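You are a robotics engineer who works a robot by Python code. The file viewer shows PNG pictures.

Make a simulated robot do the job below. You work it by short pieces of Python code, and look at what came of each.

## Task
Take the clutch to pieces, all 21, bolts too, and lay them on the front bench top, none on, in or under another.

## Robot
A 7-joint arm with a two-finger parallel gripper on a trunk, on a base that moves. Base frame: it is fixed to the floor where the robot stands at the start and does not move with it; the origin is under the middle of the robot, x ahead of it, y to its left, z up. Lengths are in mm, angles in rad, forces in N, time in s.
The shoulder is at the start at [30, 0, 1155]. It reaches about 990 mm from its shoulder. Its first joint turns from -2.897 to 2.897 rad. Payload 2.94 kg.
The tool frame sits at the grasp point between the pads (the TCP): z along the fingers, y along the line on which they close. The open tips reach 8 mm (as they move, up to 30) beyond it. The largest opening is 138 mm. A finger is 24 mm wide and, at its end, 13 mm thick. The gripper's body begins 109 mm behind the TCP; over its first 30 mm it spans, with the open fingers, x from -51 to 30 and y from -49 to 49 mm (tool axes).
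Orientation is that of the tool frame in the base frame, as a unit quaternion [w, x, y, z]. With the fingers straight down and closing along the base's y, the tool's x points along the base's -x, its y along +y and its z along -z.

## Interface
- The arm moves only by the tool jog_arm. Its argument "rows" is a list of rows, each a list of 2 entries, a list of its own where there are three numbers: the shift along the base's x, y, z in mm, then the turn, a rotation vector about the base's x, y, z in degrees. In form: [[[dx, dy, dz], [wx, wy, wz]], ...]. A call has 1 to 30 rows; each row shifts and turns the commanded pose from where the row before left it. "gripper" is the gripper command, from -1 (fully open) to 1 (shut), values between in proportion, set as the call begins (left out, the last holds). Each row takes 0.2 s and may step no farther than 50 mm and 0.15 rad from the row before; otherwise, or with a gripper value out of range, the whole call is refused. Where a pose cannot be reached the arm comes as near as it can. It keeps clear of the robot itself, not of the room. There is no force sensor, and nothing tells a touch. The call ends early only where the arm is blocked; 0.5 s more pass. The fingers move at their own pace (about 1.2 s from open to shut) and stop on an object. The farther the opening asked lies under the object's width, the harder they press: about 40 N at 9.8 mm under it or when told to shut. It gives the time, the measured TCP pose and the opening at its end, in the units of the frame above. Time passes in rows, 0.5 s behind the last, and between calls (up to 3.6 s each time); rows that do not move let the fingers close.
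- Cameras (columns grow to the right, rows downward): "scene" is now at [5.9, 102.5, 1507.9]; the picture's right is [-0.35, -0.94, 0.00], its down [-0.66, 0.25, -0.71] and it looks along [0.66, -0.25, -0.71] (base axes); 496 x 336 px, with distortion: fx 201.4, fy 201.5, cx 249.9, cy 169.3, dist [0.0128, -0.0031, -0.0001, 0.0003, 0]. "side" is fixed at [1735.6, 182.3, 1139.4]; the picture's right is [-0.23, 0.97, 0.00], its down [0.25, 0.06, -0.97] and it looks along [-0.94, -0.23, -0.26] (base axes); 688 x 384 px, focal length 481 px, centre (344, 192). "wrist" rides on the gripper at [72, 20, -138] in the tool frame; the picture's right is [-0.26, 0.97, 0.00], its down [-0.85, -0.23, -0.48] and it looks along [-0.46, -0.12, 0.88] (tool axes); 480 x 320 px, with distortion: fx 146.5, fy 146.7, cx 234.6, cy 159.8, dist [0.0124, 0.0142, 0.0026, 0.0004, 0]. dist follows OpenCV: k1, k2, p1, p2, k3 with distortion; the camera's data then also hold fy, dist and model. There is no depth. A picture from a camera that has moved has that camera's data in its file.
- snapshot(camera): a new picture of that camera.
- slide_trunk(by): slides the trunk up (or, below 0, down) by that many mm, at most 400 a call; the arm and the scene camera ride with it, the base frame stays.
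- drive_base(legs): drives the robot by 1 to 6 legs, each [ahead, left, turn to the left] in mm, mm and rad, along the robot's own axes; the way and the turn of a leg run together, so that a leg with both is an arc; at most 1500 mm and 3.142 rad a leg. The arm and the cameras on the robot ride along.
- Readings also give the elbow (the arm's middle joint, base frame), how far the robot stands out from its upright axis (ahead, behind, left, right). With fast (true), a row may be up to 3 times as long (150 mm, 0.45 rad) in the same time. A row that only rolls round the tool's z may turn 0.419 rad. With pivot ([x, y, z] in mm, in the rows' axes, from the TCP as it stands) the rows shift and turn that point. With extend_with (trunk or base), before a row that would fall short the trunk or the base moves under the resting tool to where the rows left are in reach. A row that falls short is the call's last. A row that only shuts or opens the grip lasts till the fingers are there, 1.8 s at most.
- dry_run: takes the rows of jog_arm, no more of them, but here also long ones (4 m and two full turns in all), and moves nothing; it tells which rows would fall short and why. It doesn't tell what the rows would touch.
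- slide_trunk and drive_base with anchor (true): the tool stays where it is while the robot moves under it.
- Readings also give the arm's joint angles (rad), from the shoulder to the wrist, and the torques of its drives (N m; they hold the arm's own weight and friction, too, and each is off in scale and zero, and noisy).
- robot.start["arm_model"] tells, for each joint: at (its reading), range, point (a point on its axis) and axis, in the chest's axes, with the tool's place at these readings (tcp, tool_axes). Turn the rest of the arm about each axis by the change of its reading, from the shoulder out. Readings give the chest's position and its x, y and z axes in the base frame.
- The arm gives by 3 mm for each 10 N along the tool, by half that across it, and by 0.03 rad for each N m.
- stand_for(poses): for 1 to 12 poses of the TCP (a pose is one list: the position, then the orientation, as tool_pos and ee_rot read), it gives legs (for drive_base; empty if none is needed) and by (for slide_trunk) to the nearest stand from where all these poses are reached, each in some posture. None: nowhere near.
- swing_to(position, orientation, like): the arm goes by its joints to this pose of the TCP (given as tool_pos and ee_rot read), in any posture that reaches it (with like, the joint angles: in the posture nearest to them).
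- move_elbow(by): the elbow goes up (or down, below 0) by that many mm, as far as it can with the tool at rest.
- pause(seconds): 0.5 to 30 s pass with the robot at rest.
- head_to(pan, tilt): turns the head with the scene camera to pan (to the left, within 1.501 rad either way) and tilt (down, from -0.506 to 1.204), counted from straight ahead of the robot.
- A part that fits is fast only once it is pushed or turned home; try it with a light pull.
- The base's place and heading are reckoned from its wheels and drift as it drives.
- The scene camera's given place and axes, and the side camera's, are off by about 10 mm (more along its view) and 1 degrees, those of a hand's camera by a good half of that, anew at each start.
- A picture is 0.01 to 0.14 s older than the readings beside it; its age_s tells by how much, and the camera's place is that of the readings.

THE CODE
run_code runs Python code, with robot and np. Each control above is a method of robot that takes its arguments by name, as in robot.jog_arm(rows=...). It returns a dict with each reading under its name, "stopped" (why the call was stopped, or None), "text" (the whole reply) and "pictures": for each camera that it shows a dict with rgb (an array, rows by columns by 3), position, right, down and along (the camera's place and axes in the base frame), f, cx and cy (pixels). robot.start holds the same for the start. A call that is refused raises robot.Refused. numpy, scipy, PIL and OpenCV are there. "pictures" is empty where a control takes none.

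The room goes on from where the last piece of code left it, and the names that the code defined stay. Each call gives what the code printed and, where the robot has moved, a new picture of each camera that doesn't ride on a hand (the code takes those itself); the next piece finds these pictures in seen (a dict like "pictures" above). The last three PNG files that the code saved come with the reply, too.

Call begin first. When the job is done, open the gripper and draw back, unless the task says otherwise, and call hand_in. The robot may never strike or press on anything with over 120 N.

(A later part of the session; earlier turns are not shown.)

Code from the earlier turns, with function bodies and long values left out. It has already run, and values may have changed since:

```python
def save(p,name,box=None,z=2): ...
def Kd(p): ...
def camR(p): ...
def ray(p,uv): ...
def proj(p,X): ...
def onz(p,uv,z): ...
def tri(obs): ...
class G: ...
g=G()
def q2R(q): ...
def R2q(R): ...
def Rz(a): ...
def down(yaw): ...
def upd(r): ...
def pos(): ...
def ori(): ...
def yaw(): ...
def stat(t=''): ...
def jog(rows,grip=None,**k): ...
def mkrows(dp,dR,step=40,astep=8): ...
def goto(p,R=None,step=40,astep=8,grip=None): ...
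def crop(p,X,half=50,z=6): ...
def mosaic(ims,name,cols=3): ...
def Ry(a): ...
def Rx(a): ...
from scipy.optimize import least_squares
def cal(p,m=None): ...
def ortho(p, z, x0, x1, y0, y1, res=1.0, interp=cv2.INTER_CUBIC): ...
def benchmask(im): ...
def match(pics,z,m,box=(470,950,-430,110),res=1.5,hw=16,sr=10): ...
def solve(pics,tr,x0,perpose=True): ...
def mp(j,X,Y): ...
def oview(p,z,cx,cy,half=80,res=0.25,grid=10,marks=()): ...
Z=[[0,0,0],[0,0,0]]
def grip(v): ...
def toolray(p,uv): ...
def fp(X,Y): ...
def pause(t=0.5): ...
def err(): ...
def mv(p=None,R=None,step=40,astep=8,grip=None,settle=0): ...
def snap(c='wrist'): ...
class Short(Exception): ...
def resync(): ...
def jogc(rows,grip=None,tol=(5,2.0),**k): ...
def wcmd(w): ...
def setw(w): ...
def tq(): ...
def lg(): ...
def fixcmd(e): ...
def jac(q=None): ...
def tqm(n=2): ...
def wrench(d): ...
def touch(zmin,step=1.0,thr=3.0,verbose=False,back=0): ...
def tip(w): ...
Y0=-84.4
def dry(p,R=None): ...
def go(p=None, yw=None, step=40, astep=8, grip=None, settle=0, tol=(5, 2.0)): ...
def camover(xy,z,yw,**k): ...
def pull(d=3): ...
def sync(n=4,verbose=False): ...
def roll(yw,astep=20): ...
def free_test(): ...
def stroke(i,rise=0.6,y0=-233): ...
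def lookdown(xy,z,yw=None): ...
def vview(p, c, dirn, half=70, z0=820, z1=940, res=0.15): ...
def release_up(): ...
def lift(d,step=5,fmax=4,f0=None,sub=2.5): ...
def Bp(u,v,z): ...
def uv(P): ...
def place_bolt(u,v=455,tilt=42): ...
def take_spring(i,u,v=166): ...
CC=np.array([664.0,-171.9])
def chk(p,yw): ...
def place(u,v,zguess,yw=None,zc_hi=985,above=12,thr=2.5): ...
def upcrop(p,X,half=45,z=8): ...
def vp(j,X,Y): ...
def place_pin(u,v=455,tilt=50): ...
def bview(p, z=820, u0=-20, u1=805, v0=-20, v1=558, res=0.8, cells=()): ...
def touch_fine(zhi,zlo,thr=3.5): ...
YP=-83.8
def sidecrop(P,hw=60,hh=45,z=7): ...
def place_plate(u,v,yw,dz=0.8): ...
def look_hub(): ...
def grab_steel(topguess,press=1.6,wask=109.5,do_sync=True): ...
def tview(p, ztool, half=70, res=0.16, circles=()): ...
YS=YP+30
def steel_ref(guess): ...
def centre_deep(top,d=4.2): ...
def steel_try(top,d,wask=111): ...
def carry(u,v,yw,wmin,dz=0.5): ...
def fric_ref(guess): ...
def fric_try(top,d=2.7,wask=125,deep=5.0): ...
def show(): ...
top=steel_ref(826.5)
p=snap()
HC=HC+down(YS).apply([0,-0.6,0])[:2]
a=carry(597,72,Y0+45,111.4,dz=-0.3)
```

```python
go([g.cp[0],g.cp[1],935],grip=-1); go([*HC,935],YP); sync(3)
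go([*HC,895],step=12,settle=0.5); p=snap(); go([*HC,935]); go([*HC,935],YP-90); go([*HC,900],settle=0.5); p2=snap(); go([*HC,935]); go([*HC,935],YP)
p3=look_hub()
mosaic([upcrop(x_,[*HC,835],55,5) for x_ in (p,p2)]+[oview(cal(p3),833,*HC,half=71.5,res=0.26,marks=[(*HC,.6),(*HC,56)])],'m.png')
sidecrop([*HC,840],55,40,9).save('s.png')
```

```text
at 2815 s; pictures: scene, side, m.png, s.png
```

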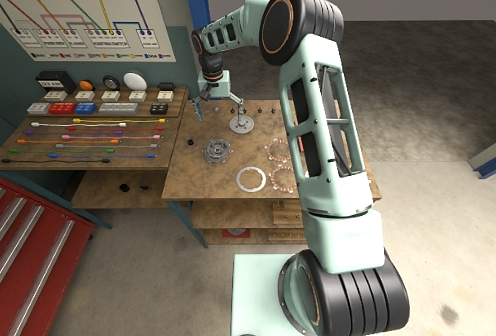

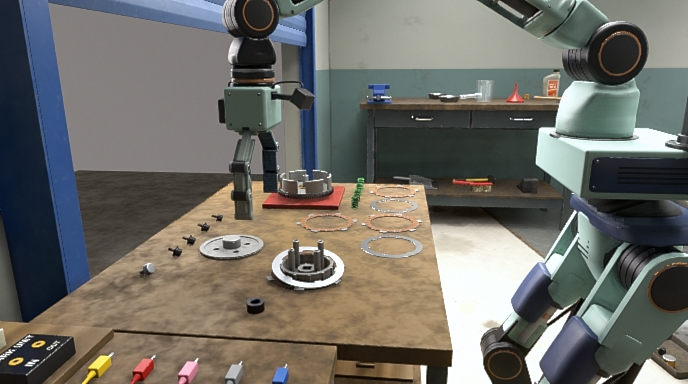

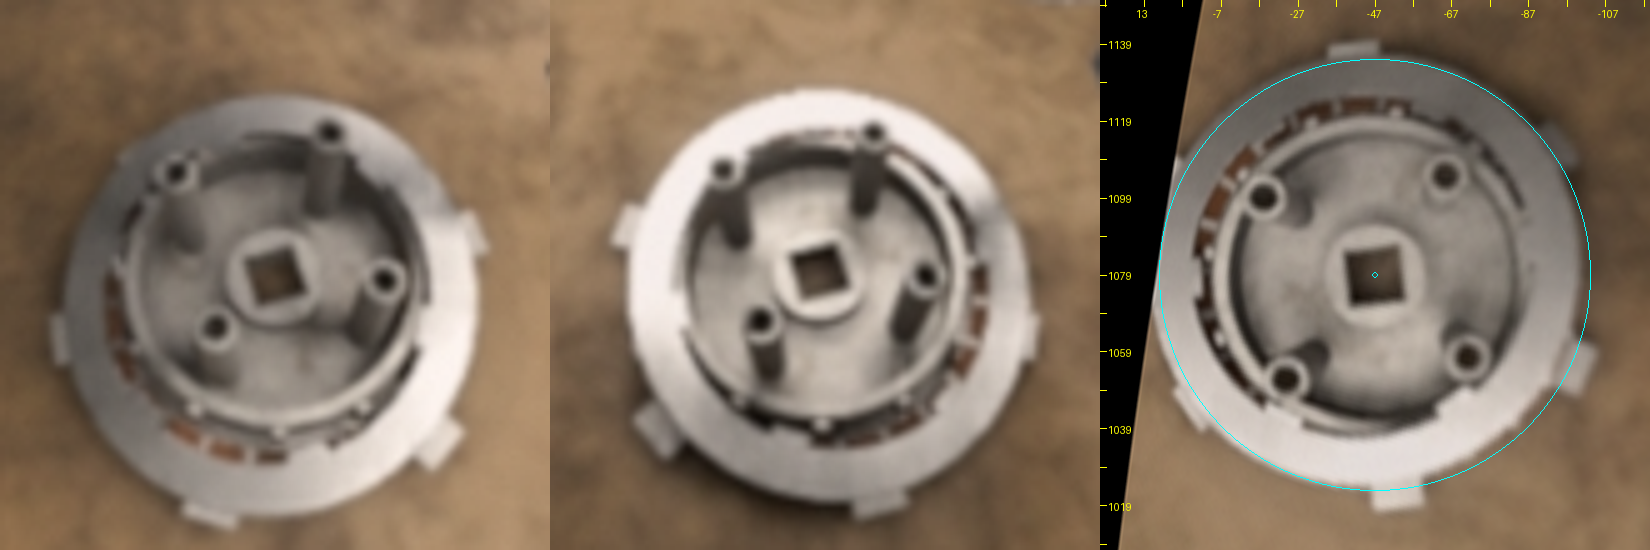

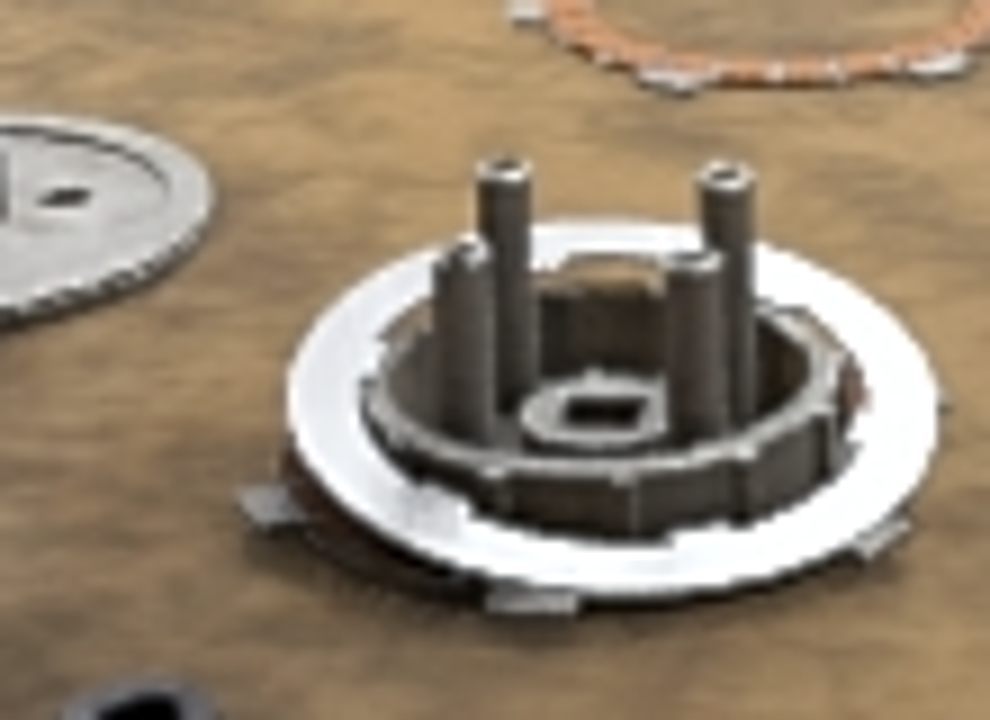

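```python
def ucp(p,X,Y,C,half=55,z=5):
    q=cal(p); _,o=crop(q,C,half,z); n=2*half*z; X=n-1-X%n; Y=n-1-Y%n
    return q['position'],ray(q,(o[0]+(X+.5)/z-.5,o[1]+(Y+.5)/z-.5))
C0_=[*HC,835]
rays=[ucp(p,X,Y,C0_) for X,Y in [(283,94),(63,310),(479,300),(265,517),(425,146),(122,457),(128,160)]]+[ucp(p2,X,Y,C0_) for X,Y in [(820,87),(628,290),(1031,300),(830,503),(682,148),(965,148),(975,440)]]
q3=cal(p3)
for X,Y in [(1375,58),(1582,275),(1365,491),(1153,300)]:
    P=np.array([HC[0]+71.5-Y*.26,HC[1]+71.5-(X-1100)*.26,833]); d=P-q3['position']; rays.append((q3['position'],d/np.linalg.norm(d)))
def fr(x):
    n=np.array([x[3],x[4],1]); n/=np.linalg.norm(n)
    return [np.linalg.norm(o+d*((x[:3]-o)@n)/(d@n)-x[:3])-56 for o,d in rays]
o=least_squares(fr,[*HC,833,0.1,0.07]); print(o.x,o.fun,HC,'down dir',np.degrees(np.arctan2(o.x[4],o.x[3])),'tilt',np.degrees(np.arctan(np.hypot(*o.x[3:]))))
RX=o.x
```

```text
[1082.    -43.48  837.59    0.21    0.1 ] [-0.93  0.65 -0.01  0.61  1.73  0.66 -1.02  0.65  0.37  0.02  0.59  0.83 -0.55 -0.14  0.57 -0.74 -0.31 -1.12] [1079.14  -46.76] down dir 24.737899364816943 tilt 12.936423064539591
at 2815 s; pictures: none, as the robot has not moved
```

```python
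SC=np.array([1081.5,-44.0]); yw=-154
go([*SC,935],YP); chk([*SC,900],yw); go([*SC,900],yw,grip=wcmd(126)); sync(6); assert g.last['width']>124
zt=830.5+tip(112); go([*SC,zt+22],step=10); zz=touch(zt,step=21.99/6,thr=2.5); assert zz is None
a=snap(); f0=tqm(); setw(108); pause(); print(g.last['width'],wrench(tqm()-f0),err()); b=snap()
lift(12,step=2,fmax=2.5,f0=f0,sub=1); print(g.last['width'])
mosaic([tview(x_,x_['cp'][2]-836.5,res=0.2,circles=(0.5,56)) for x_ in (a,b)],'m.png')
sidecrop([*HC,845],55,40,8).save('s.png')
```

```text
110.4 [-0.28  0.45 -0.15  0.07  0.07 -0.03] (array([-0.6 ,  1.  ,  0.13]), array([-0.03,  0.11,  0.13]))
lift [np.float64(0.3), np.float64(-0.2), np.float64(-0.3), np.float64(-0.1), np.float64(0.1), np.float64(0.2)]
110.4
at 2844 s; pictures: scene, side, m.png, s.png
```

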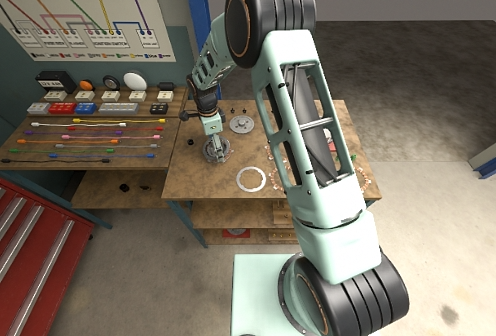

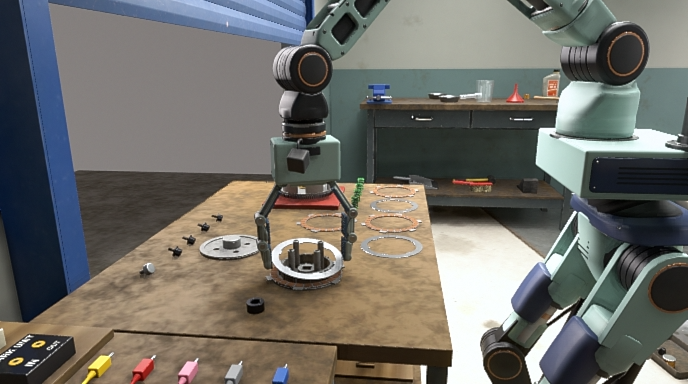

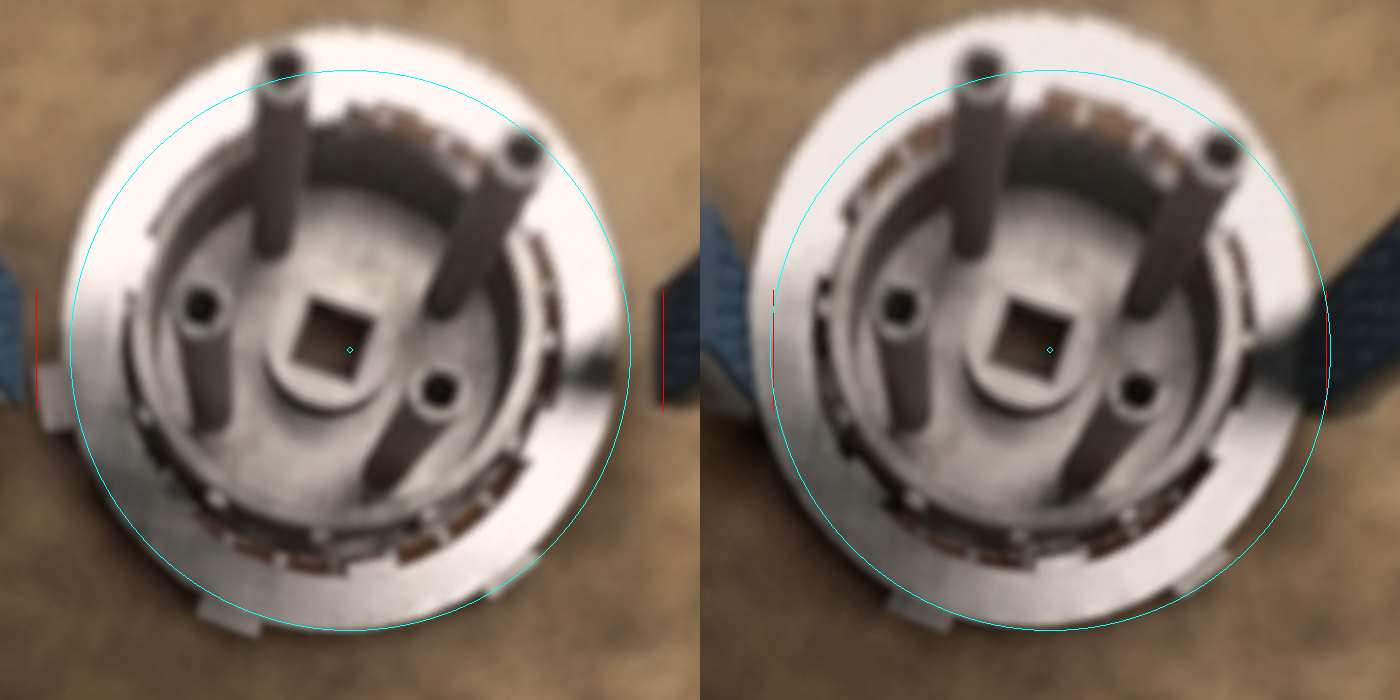

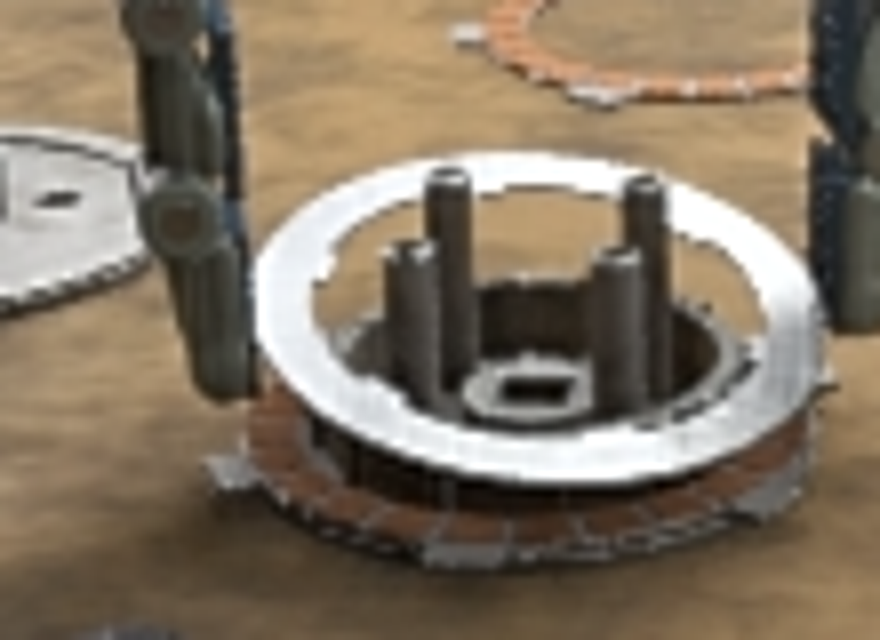

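```python
w=g.last['width']; zt=900+tip(w)
go([g.cp[0],g.cp[1],zt],step=3); assert g.last['width']>109.3
go(Bp(597,72,zt),Y0-45,step=7,astep=2.5); print(g.last['width']); assert g.last['width']>109.3
sync(2); go(Bp(597,72,836+tip(w)),step=4); 
zc=touch(816+tip(w),step=1.2,thr=2.5); print(zc-tip(w),g.last['width']); im1=sidecrop(Bp(597,72,830),60,40,7)
go([g.cp[0],g.cp[1],zc+0.5]); setw(115); pause(1); setw(122); go(g.cp+[0,0,20],step=7); go([g.cp[0],g.cp[1],935],settle=0.5); a=snap()
go([*HC,935],YP,grip=wcmd(114))
top=fric_ref(825.6); p=snap()
mosaic([bview(cal(a),u0=420,u1=770,v0=-20,v1=330,res=0.4),tview(p,p['cp'][2]-top,circles=(0.5,56,63.4))],'m.png'); im1.save('s.png')
```

```text
110.4
820.5267435604542 110.4
sync [-0.34 -0.37  0.33  0.15  0.05 -0.2 ]
  touch [[846.5, 845.8, 845.1, 844.4, 843.7, 843.0], [0.1, 0.2, 0.4, 1.4, 2.4, 4.2], [846.8, 846.3, 843.6, 844.2, 843.4, 843.3]] -> 844.74 moment [-0.09 -0.02 -0.  ]
friction top 825.9499999999986
at 2906 s; pictures: scene, side, m.png, s.png
```

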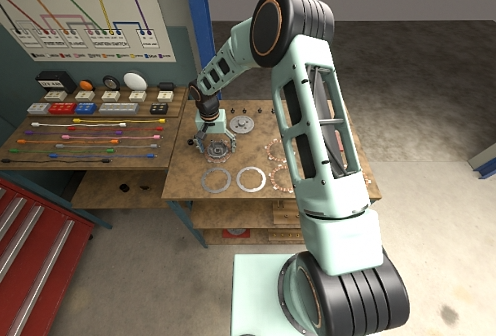

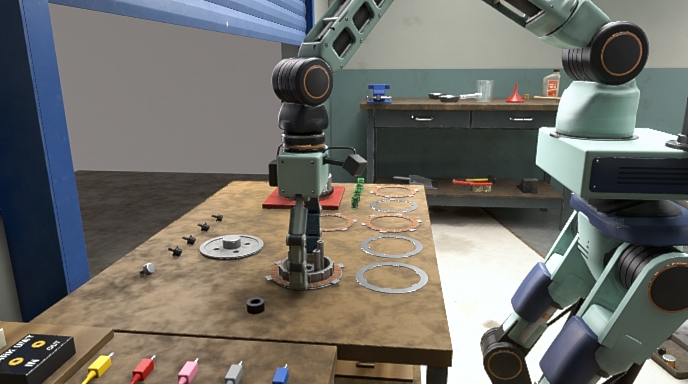

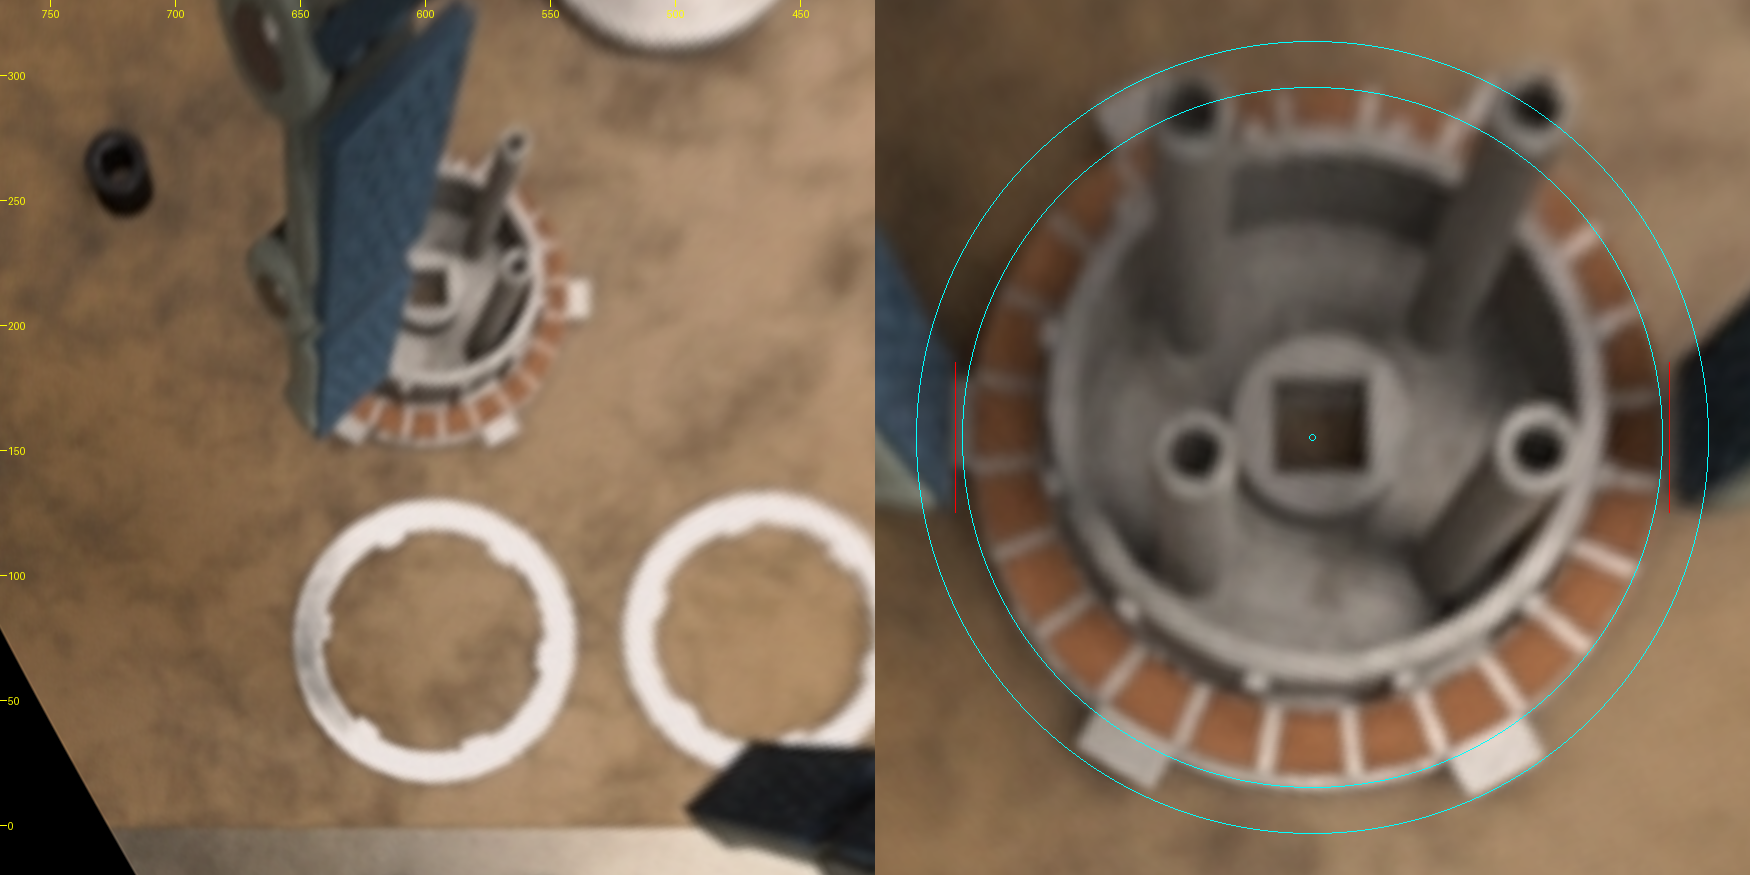

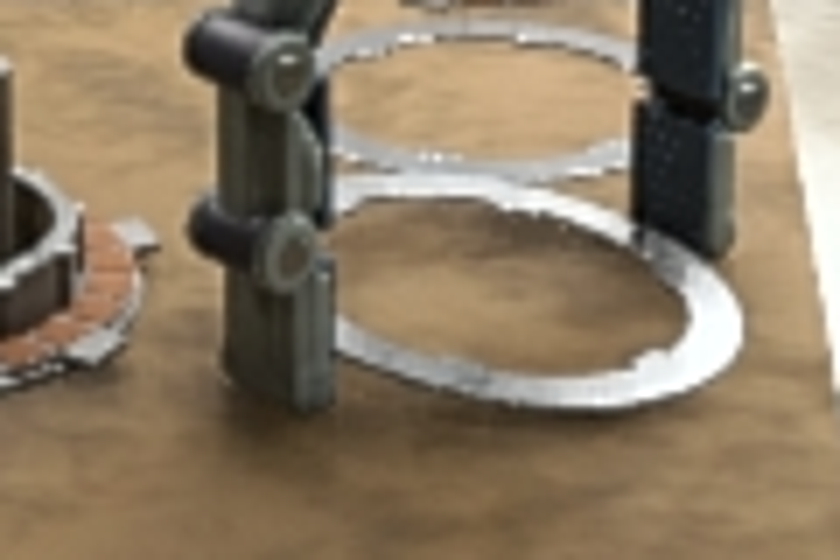

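```python
HC=HC+down(YP).apply([-1.2,0,0])[:2]
w=fric_try(top,d=3.7,wask=124,deep=0); assert w>126; show()
go(g.cp+[0,0,8],step=1)
a=carry(474,212,Y0+45,126,dz=-0.3)
go([*HC,935],YP,grip=-1); sync(2); p=look_hub()
mosaic([bview(cal(a),u0=300,u1=650,v0=30,v1=380,res=0.4),oview(cal(p),822.5,*HC,half=70,res=0.16)],'m2.png')
sidecrop([*HC,835],55,40,8).save('s.png')
```

```text
d 3.7 w 127.1 [-0.1   0.23  0.47] [-0.17  0.46 -0.29]
   lifted w 127.1 [ 0.   0.1 -0.3]
contact -1.0230676760039614 w 127.1
at 2955 s; pictures: scene, side, m.png, m2.png, s.png
```

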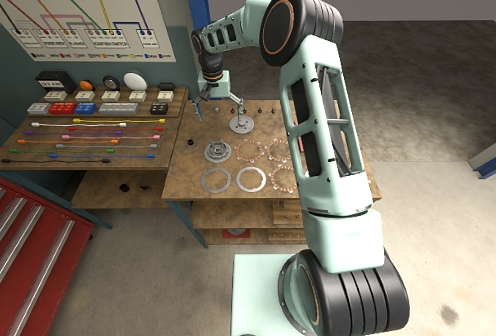

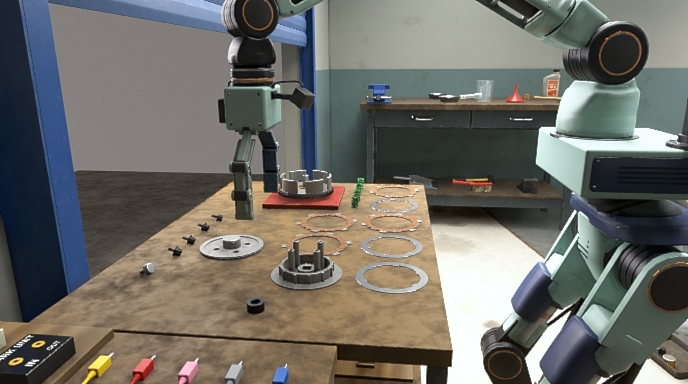

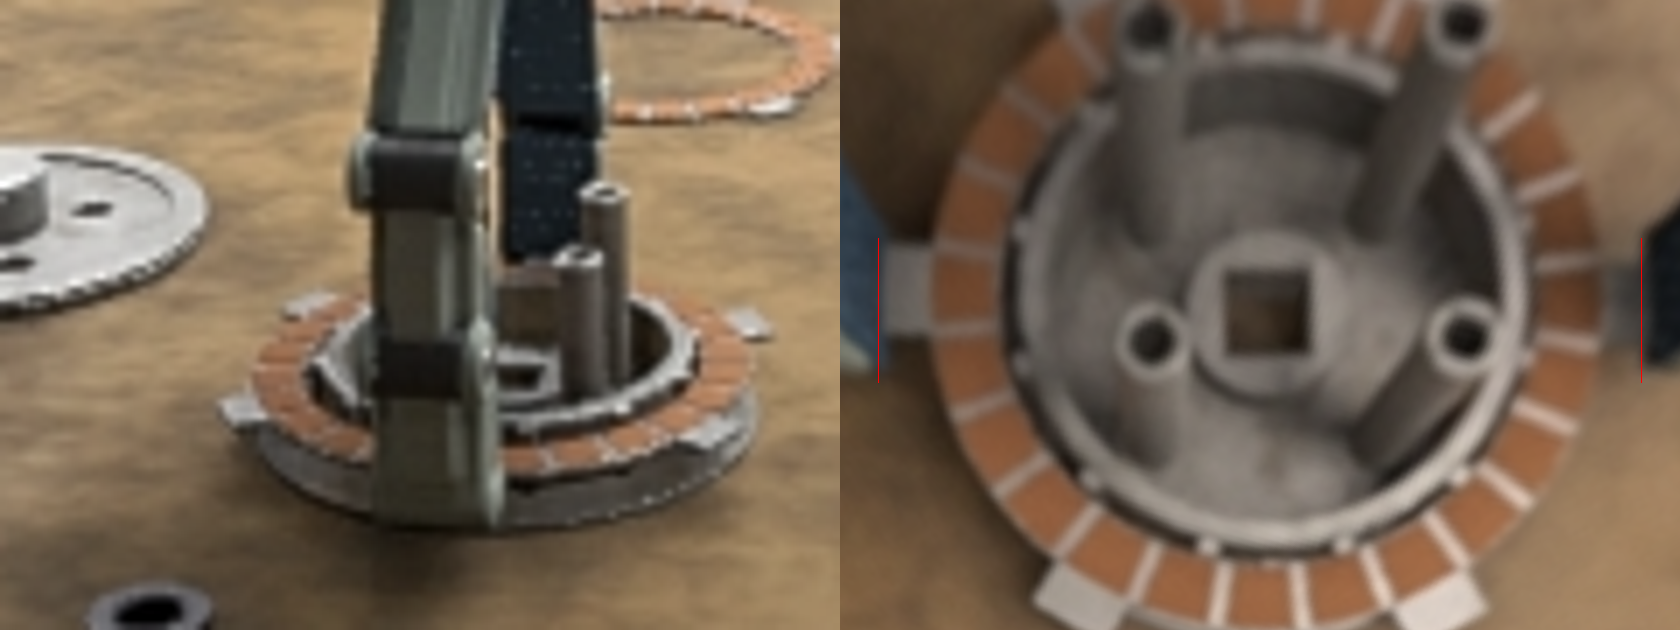

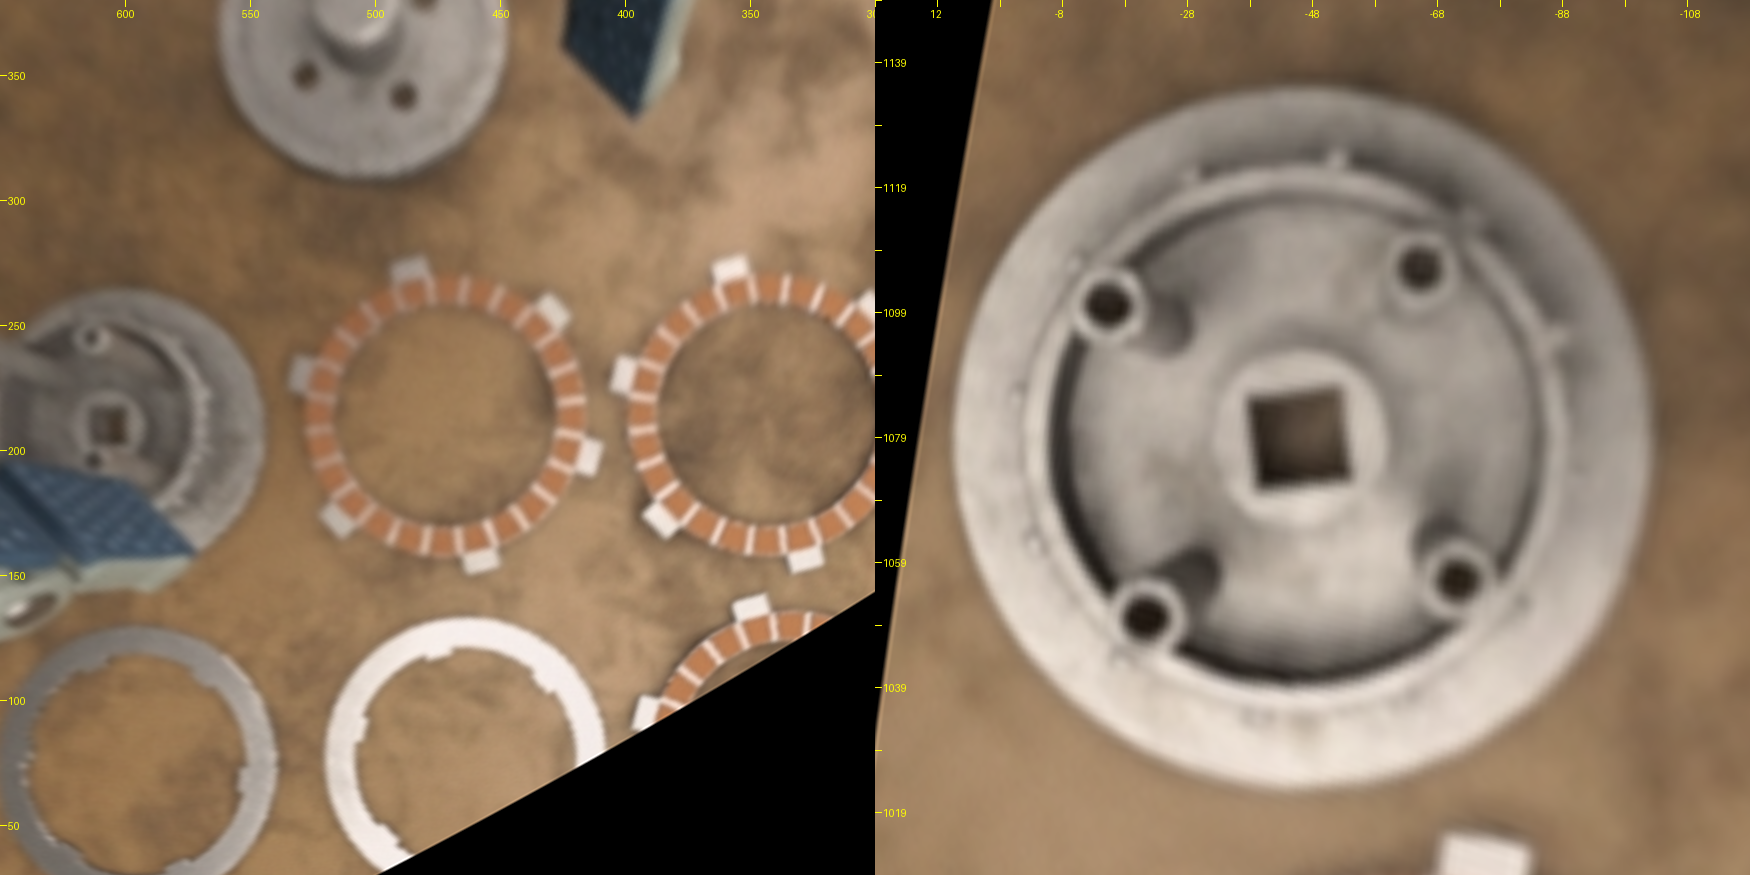

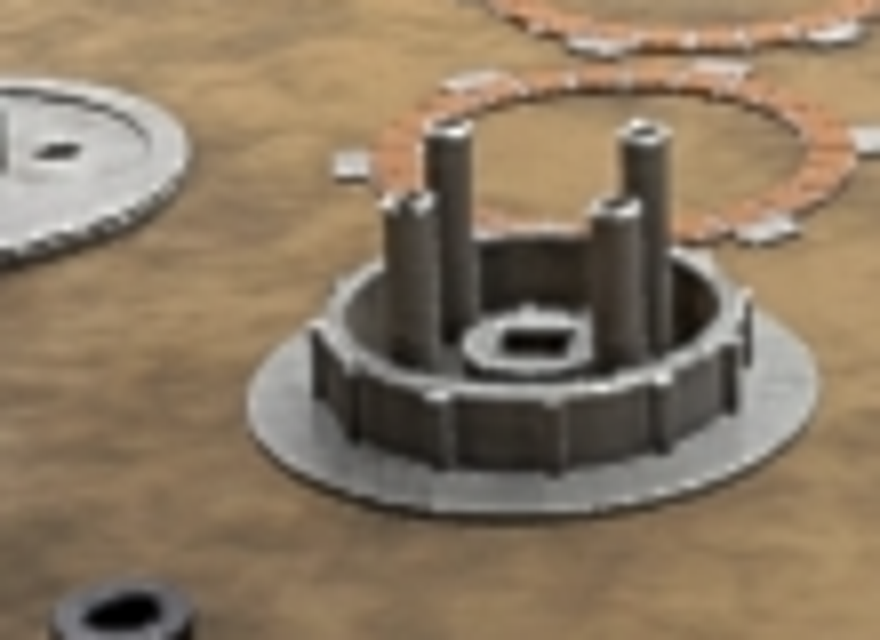

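```python
go([g.cp[0],g.cp[1],975]); go([*CC,975],Y0); sync(4)
Vs=[]
for yw,off in [(Y0,25),(Y0-90,25),(Y0+90,25)]:
    c=CC+down(yw).apply([off,0,0])[:2]
    go([*c,965],yw); go([*c,912],step=12,settle=0.5); Vs.append(snap()); go([*c,965])
go([*CC,965],Y0)
p=lookdown(CC+[0,4],885)
mosaic([oview(cal(x_),853,*CC,half=40,res=0.18,grid=5,marks=[(*CC,.4),(*CC,19)]) for x_ in Vs+[p]],'m.png',4)
S=snap('side'); save(S,'s.png',(270,160,345,205),12)
```

```text
at 2987 s; pictures: scene, side, m.png, s.png
```

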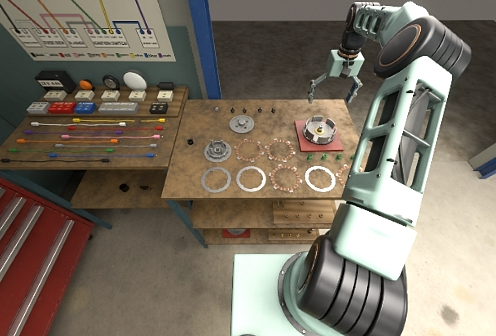

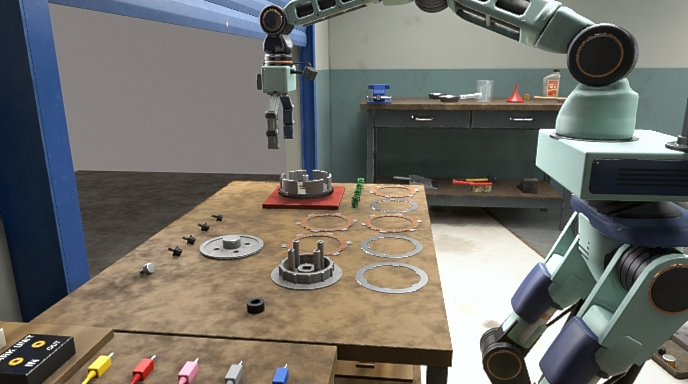

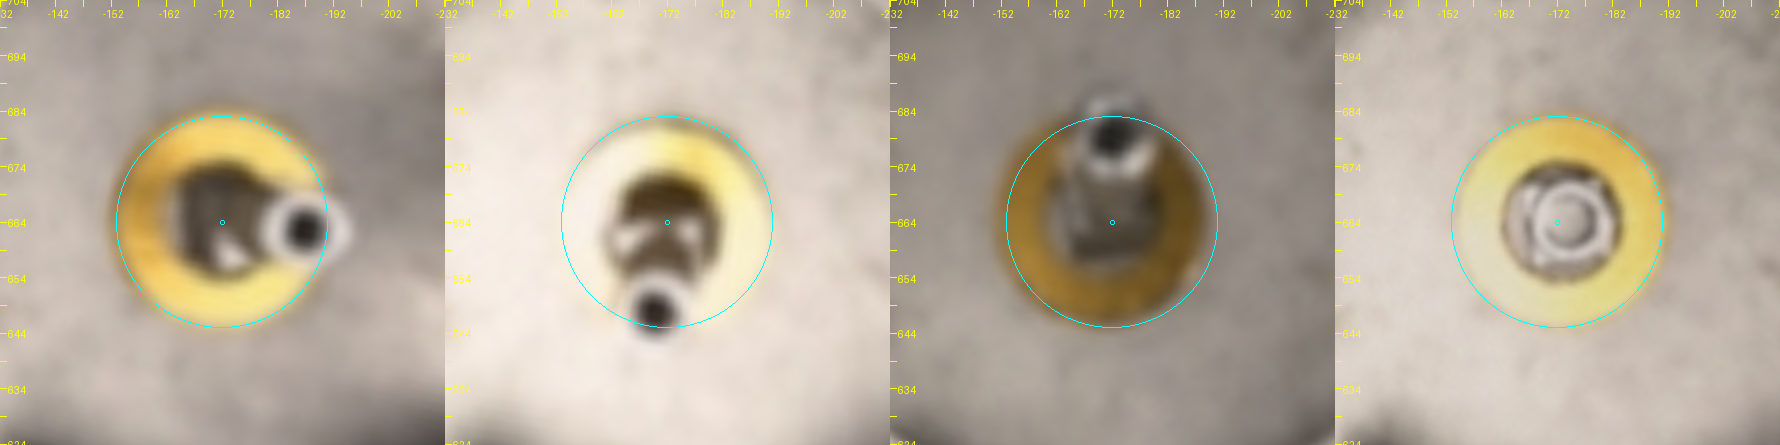

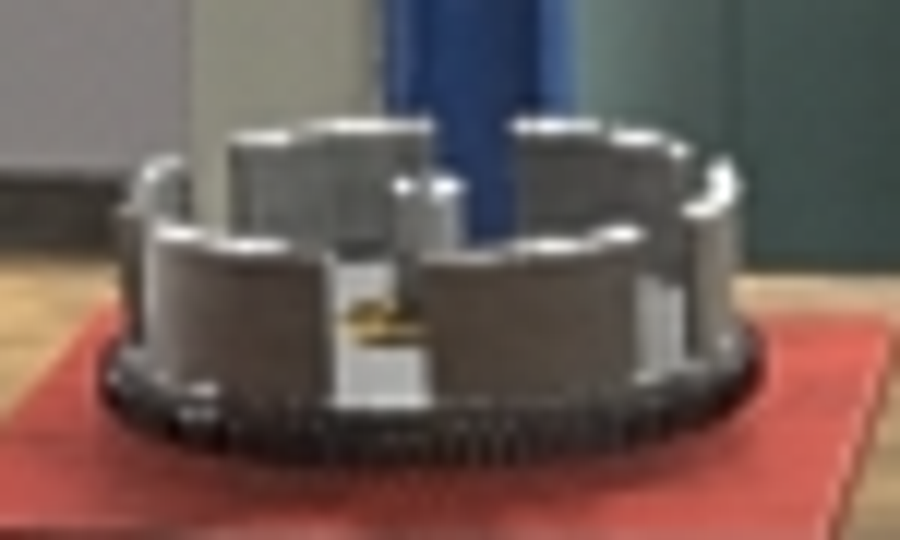

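```python
WC=CC+[0,-0.3]
go([*WC,965],-82.6,grip=wcmd(27)); setw(27); sync(6); w=g.last['width']; assert 25<w<29
go([*WC,892+tip(w)],step=10); zz=touch(860+tip(w),step=3.99,thr=3); assert zz is None
zc=touch_fine(858+tip(w),848+tip(w)); wt=zc-tip(w); go([*WC,zc+3]); setw(48); w=g.last['width']
zc=touch_fine(wt+1+tip(w),wt-7+tip(w)); fl=zc-tip(w); print('washer top',wt,'floor',fl)
go([*WC,zc+3]); f0=tqm(3); go([*WC,zc+0.1],step=1); a=snap(); setw(34.5); pause(); print(g.last['width'],wrench(tqm()-f0),err()); z0=g.cp[2]
lift(10,step=2,fmax=2.5,f0=f0,sub=1); print(g.last['width']); b=snap()
mosaic([tview(x_,tip(x_['w'])-2,half=40,res=0.12,circles=(0.5,19)) for x_ in (a,b)],'m.png')
```

```text
touch [[886.1, 885.4, 884.7, 884.0, 883.3, 882.6], [0.2, 0.4, 0.1, 2.4, 2.8, 4.4], [886.5, 885.1, 884.3, 885.5, 885.5, 885.5]] -> 884.58 moment [ 0.04  0.11 -0.02]
  touch [[883.2, 882.5, 881.8, 881.1, 880.4, 879.7], [0.1, -0.0, 0.9, 0.5, 2.0, 3.9], [884.0, 881.9, 881.9, 881.9, 881.8, 881.8]] -> 881.20 moment [-0.03  0.06 -0.03]
washer top 855.0499999999979 floor 851.2499999999961
38.2 [-1.56  0.24  2.3  -0.1  -0.09  0.03] (array([ 0.2, -0.5,  1.3]), array([-0.08, -0.09,  0.06]))
lift [np.float64(-0.6), np.float64(-0.1), np.float64(-0.0), np.float64(-0.4), np.float64(-0.2)]
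38.2
at 3046 s; pictures: scene, side, m.png
```

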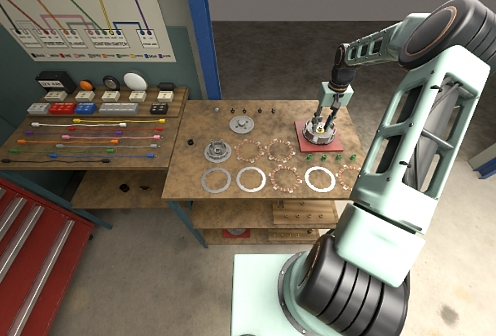

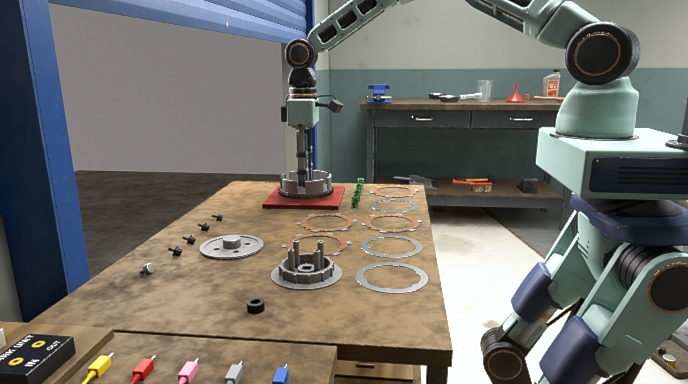

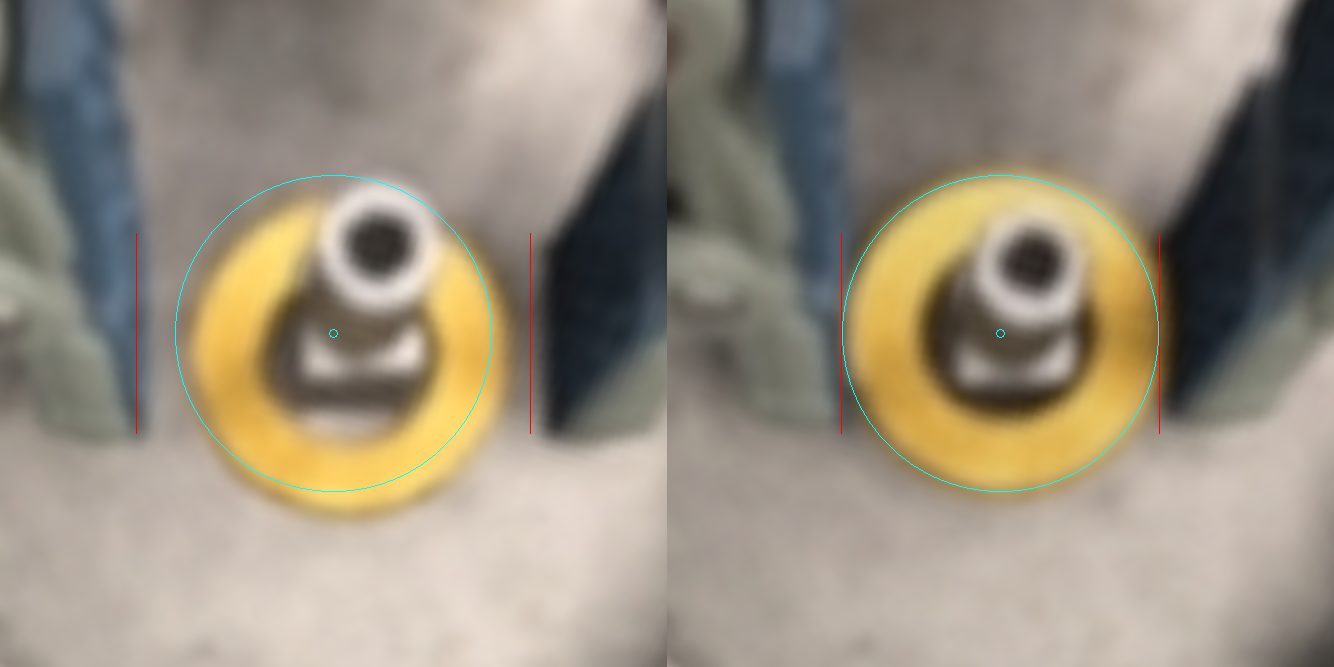

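```python
lift(28,step=4,fmax=2.5,f0=f0,sub=2); assert g.last['width']>37
go([*WC,960],step=10)
zc=place(720,150,820+tip(38),Y0,zc_hi=960,above=6,thr=2.5); print(g.last['width'])
go([g.cp[0],g.cp[1],zc+0.2]); setw(43); setw(52); go(g.cp+[0,0,20],step=7); go([g.cp[0],g.cp[1],960],settle=0.5); a=snap()
yw=37.4-90
go([*CC,960],yw,grip=-1); sync(6); assert g.last['width']>136
go([*CC,896],step=10,settle=0.5); p=snap()
mosaic([bview(cal(a),u0=520,u1=800,v0=10,v1=290,res=0.35),tview(p,896-879,half=80,res=0.2,circles=(0.5,63))],'m.png')
```

```text
lift [np.float64(0.2), np.float64(0.2), np.float64(0.2), np.float64(0.0), np.float64(0.4), np.float64(0.1), np.float64(0.3)]
contact -0.9576772543354082
38.2
at 3092 s; pictures: scene, side, m.png
```

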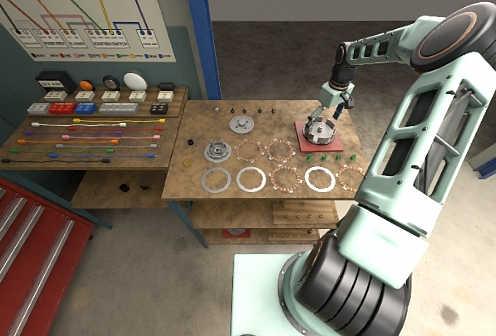

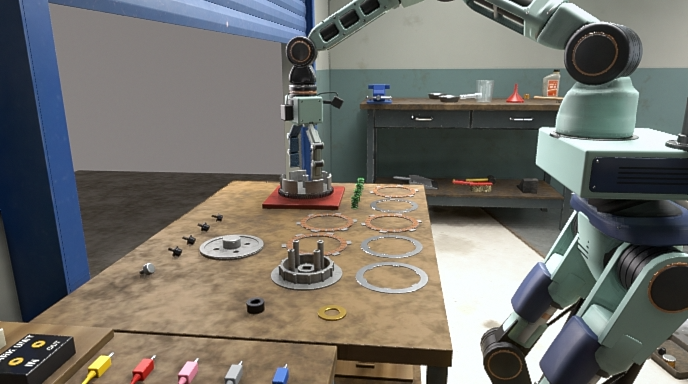

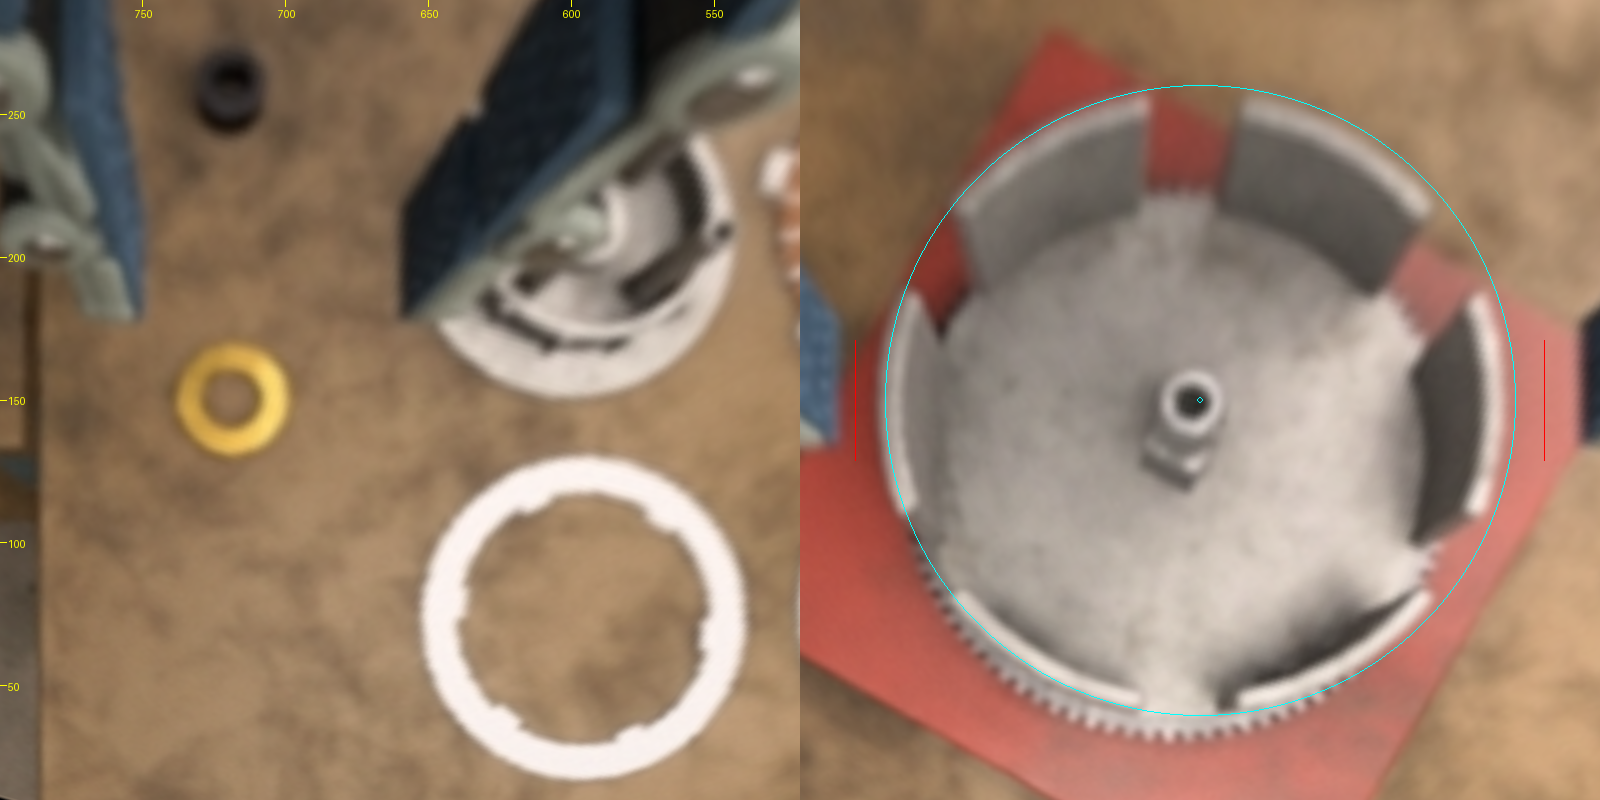

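```python
BC=CC+down(yw).apply([0.5,1.8,0])[:2]
go([*BC,893]); zz=touch(872.5,step=2.92,thr=3); assert zz is None
f0=tqm(3); setw(117); pause(); print(g.last['width'],wrench(tqm()-f0),err()); z0=g.cp[2]
lift(12,step=1.5,fmax=12,f0=f0,sub=1.5); print(g.last['width'],err())
sidecrop([*BC,860],45,35,10).save('s.png')
```

```text
124.0 [ 1.77  2.07 -0.21 -0.21 -0.11  0.07] (array([-0.83,  0.01, -0.96]), array([-0.1 ,  0.05,  0.14]))
lift force [np.float64(-2.9), np.float64(-7.9), np.float64(-8.9), np.float64(-11.9), np.float64(-14.8)] [  0.8    2.94 -14.79  -0.13   0.37  -0.17]
Traceback (most recent call last):
  File "code85", line 5, in <module>
    lift(12,step=1.5,fmax=12,f0=f0,sub=1.5); print(g.last['width'],err())
    ~~~~^^^^^^^^^^^^^^^^^^^^^^^^^^^^^^^^^^^
  File "code37", line 6, in lift
    if f[2]<-fmax: print('lift force',out,f); raise Short('heavy')
                                              ^^^^^^^^^^^^^^^^^^^^
Short: heavy
at 3109 s; pictures: scene, side
```

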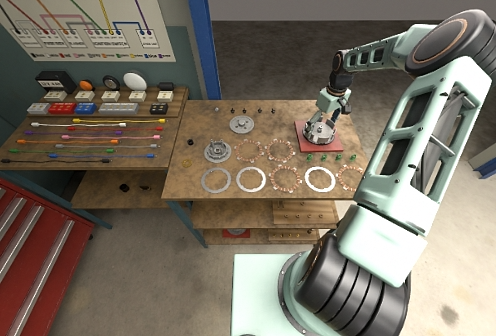

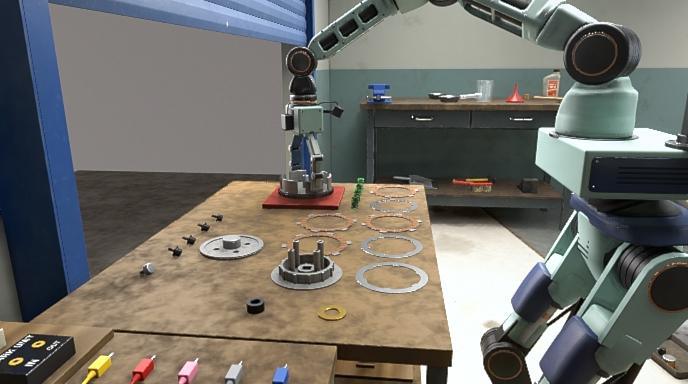

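```python
print(err(),pos(),z0); imA=sidecrop([*BC,850],50,35,8)
go([*BC,z0],step=2,tol=(10,4)); print(wrench(tqm()-f0),err()); imB=sidecrop([*BC,850],50,35,8)
mosaic([imA,imB],'s.png')
jogc([Z],grip=-1,tol=(9,4)); go([*BC,960],step=10,tol=(9,4)); go([*CC,960],Y0); sync(4)
p=lookdown(CC+[0,0],868)
c=CC+down(Y0).apply([15,0,0])[:2]; go([*c,960],Y0); go([*c,893],step=10,settle=0.5); p2=snap(); go([*c,960])
mosaic([oview(cal(p),851,*CC,half=25,res=0.07,grid=5),oview(cal(p2),851,*CC,half=25,res=0.07,grid=5)],'m.png')
```

```text
(array([-0.23, -0.39, -7.06]), array([0.15, 0.05, 0.03])) [ 664.9 -170.8  873. ] 872.5600000000003
[-1.17  3.28  0.04  0.85 -0.61  0.22] (array([-0.83, -0.49,  0.84]), array([-0.1 ,  0.05,  0.03]))
at 3129 s; pictures: scene, side, s.png, m.png
```

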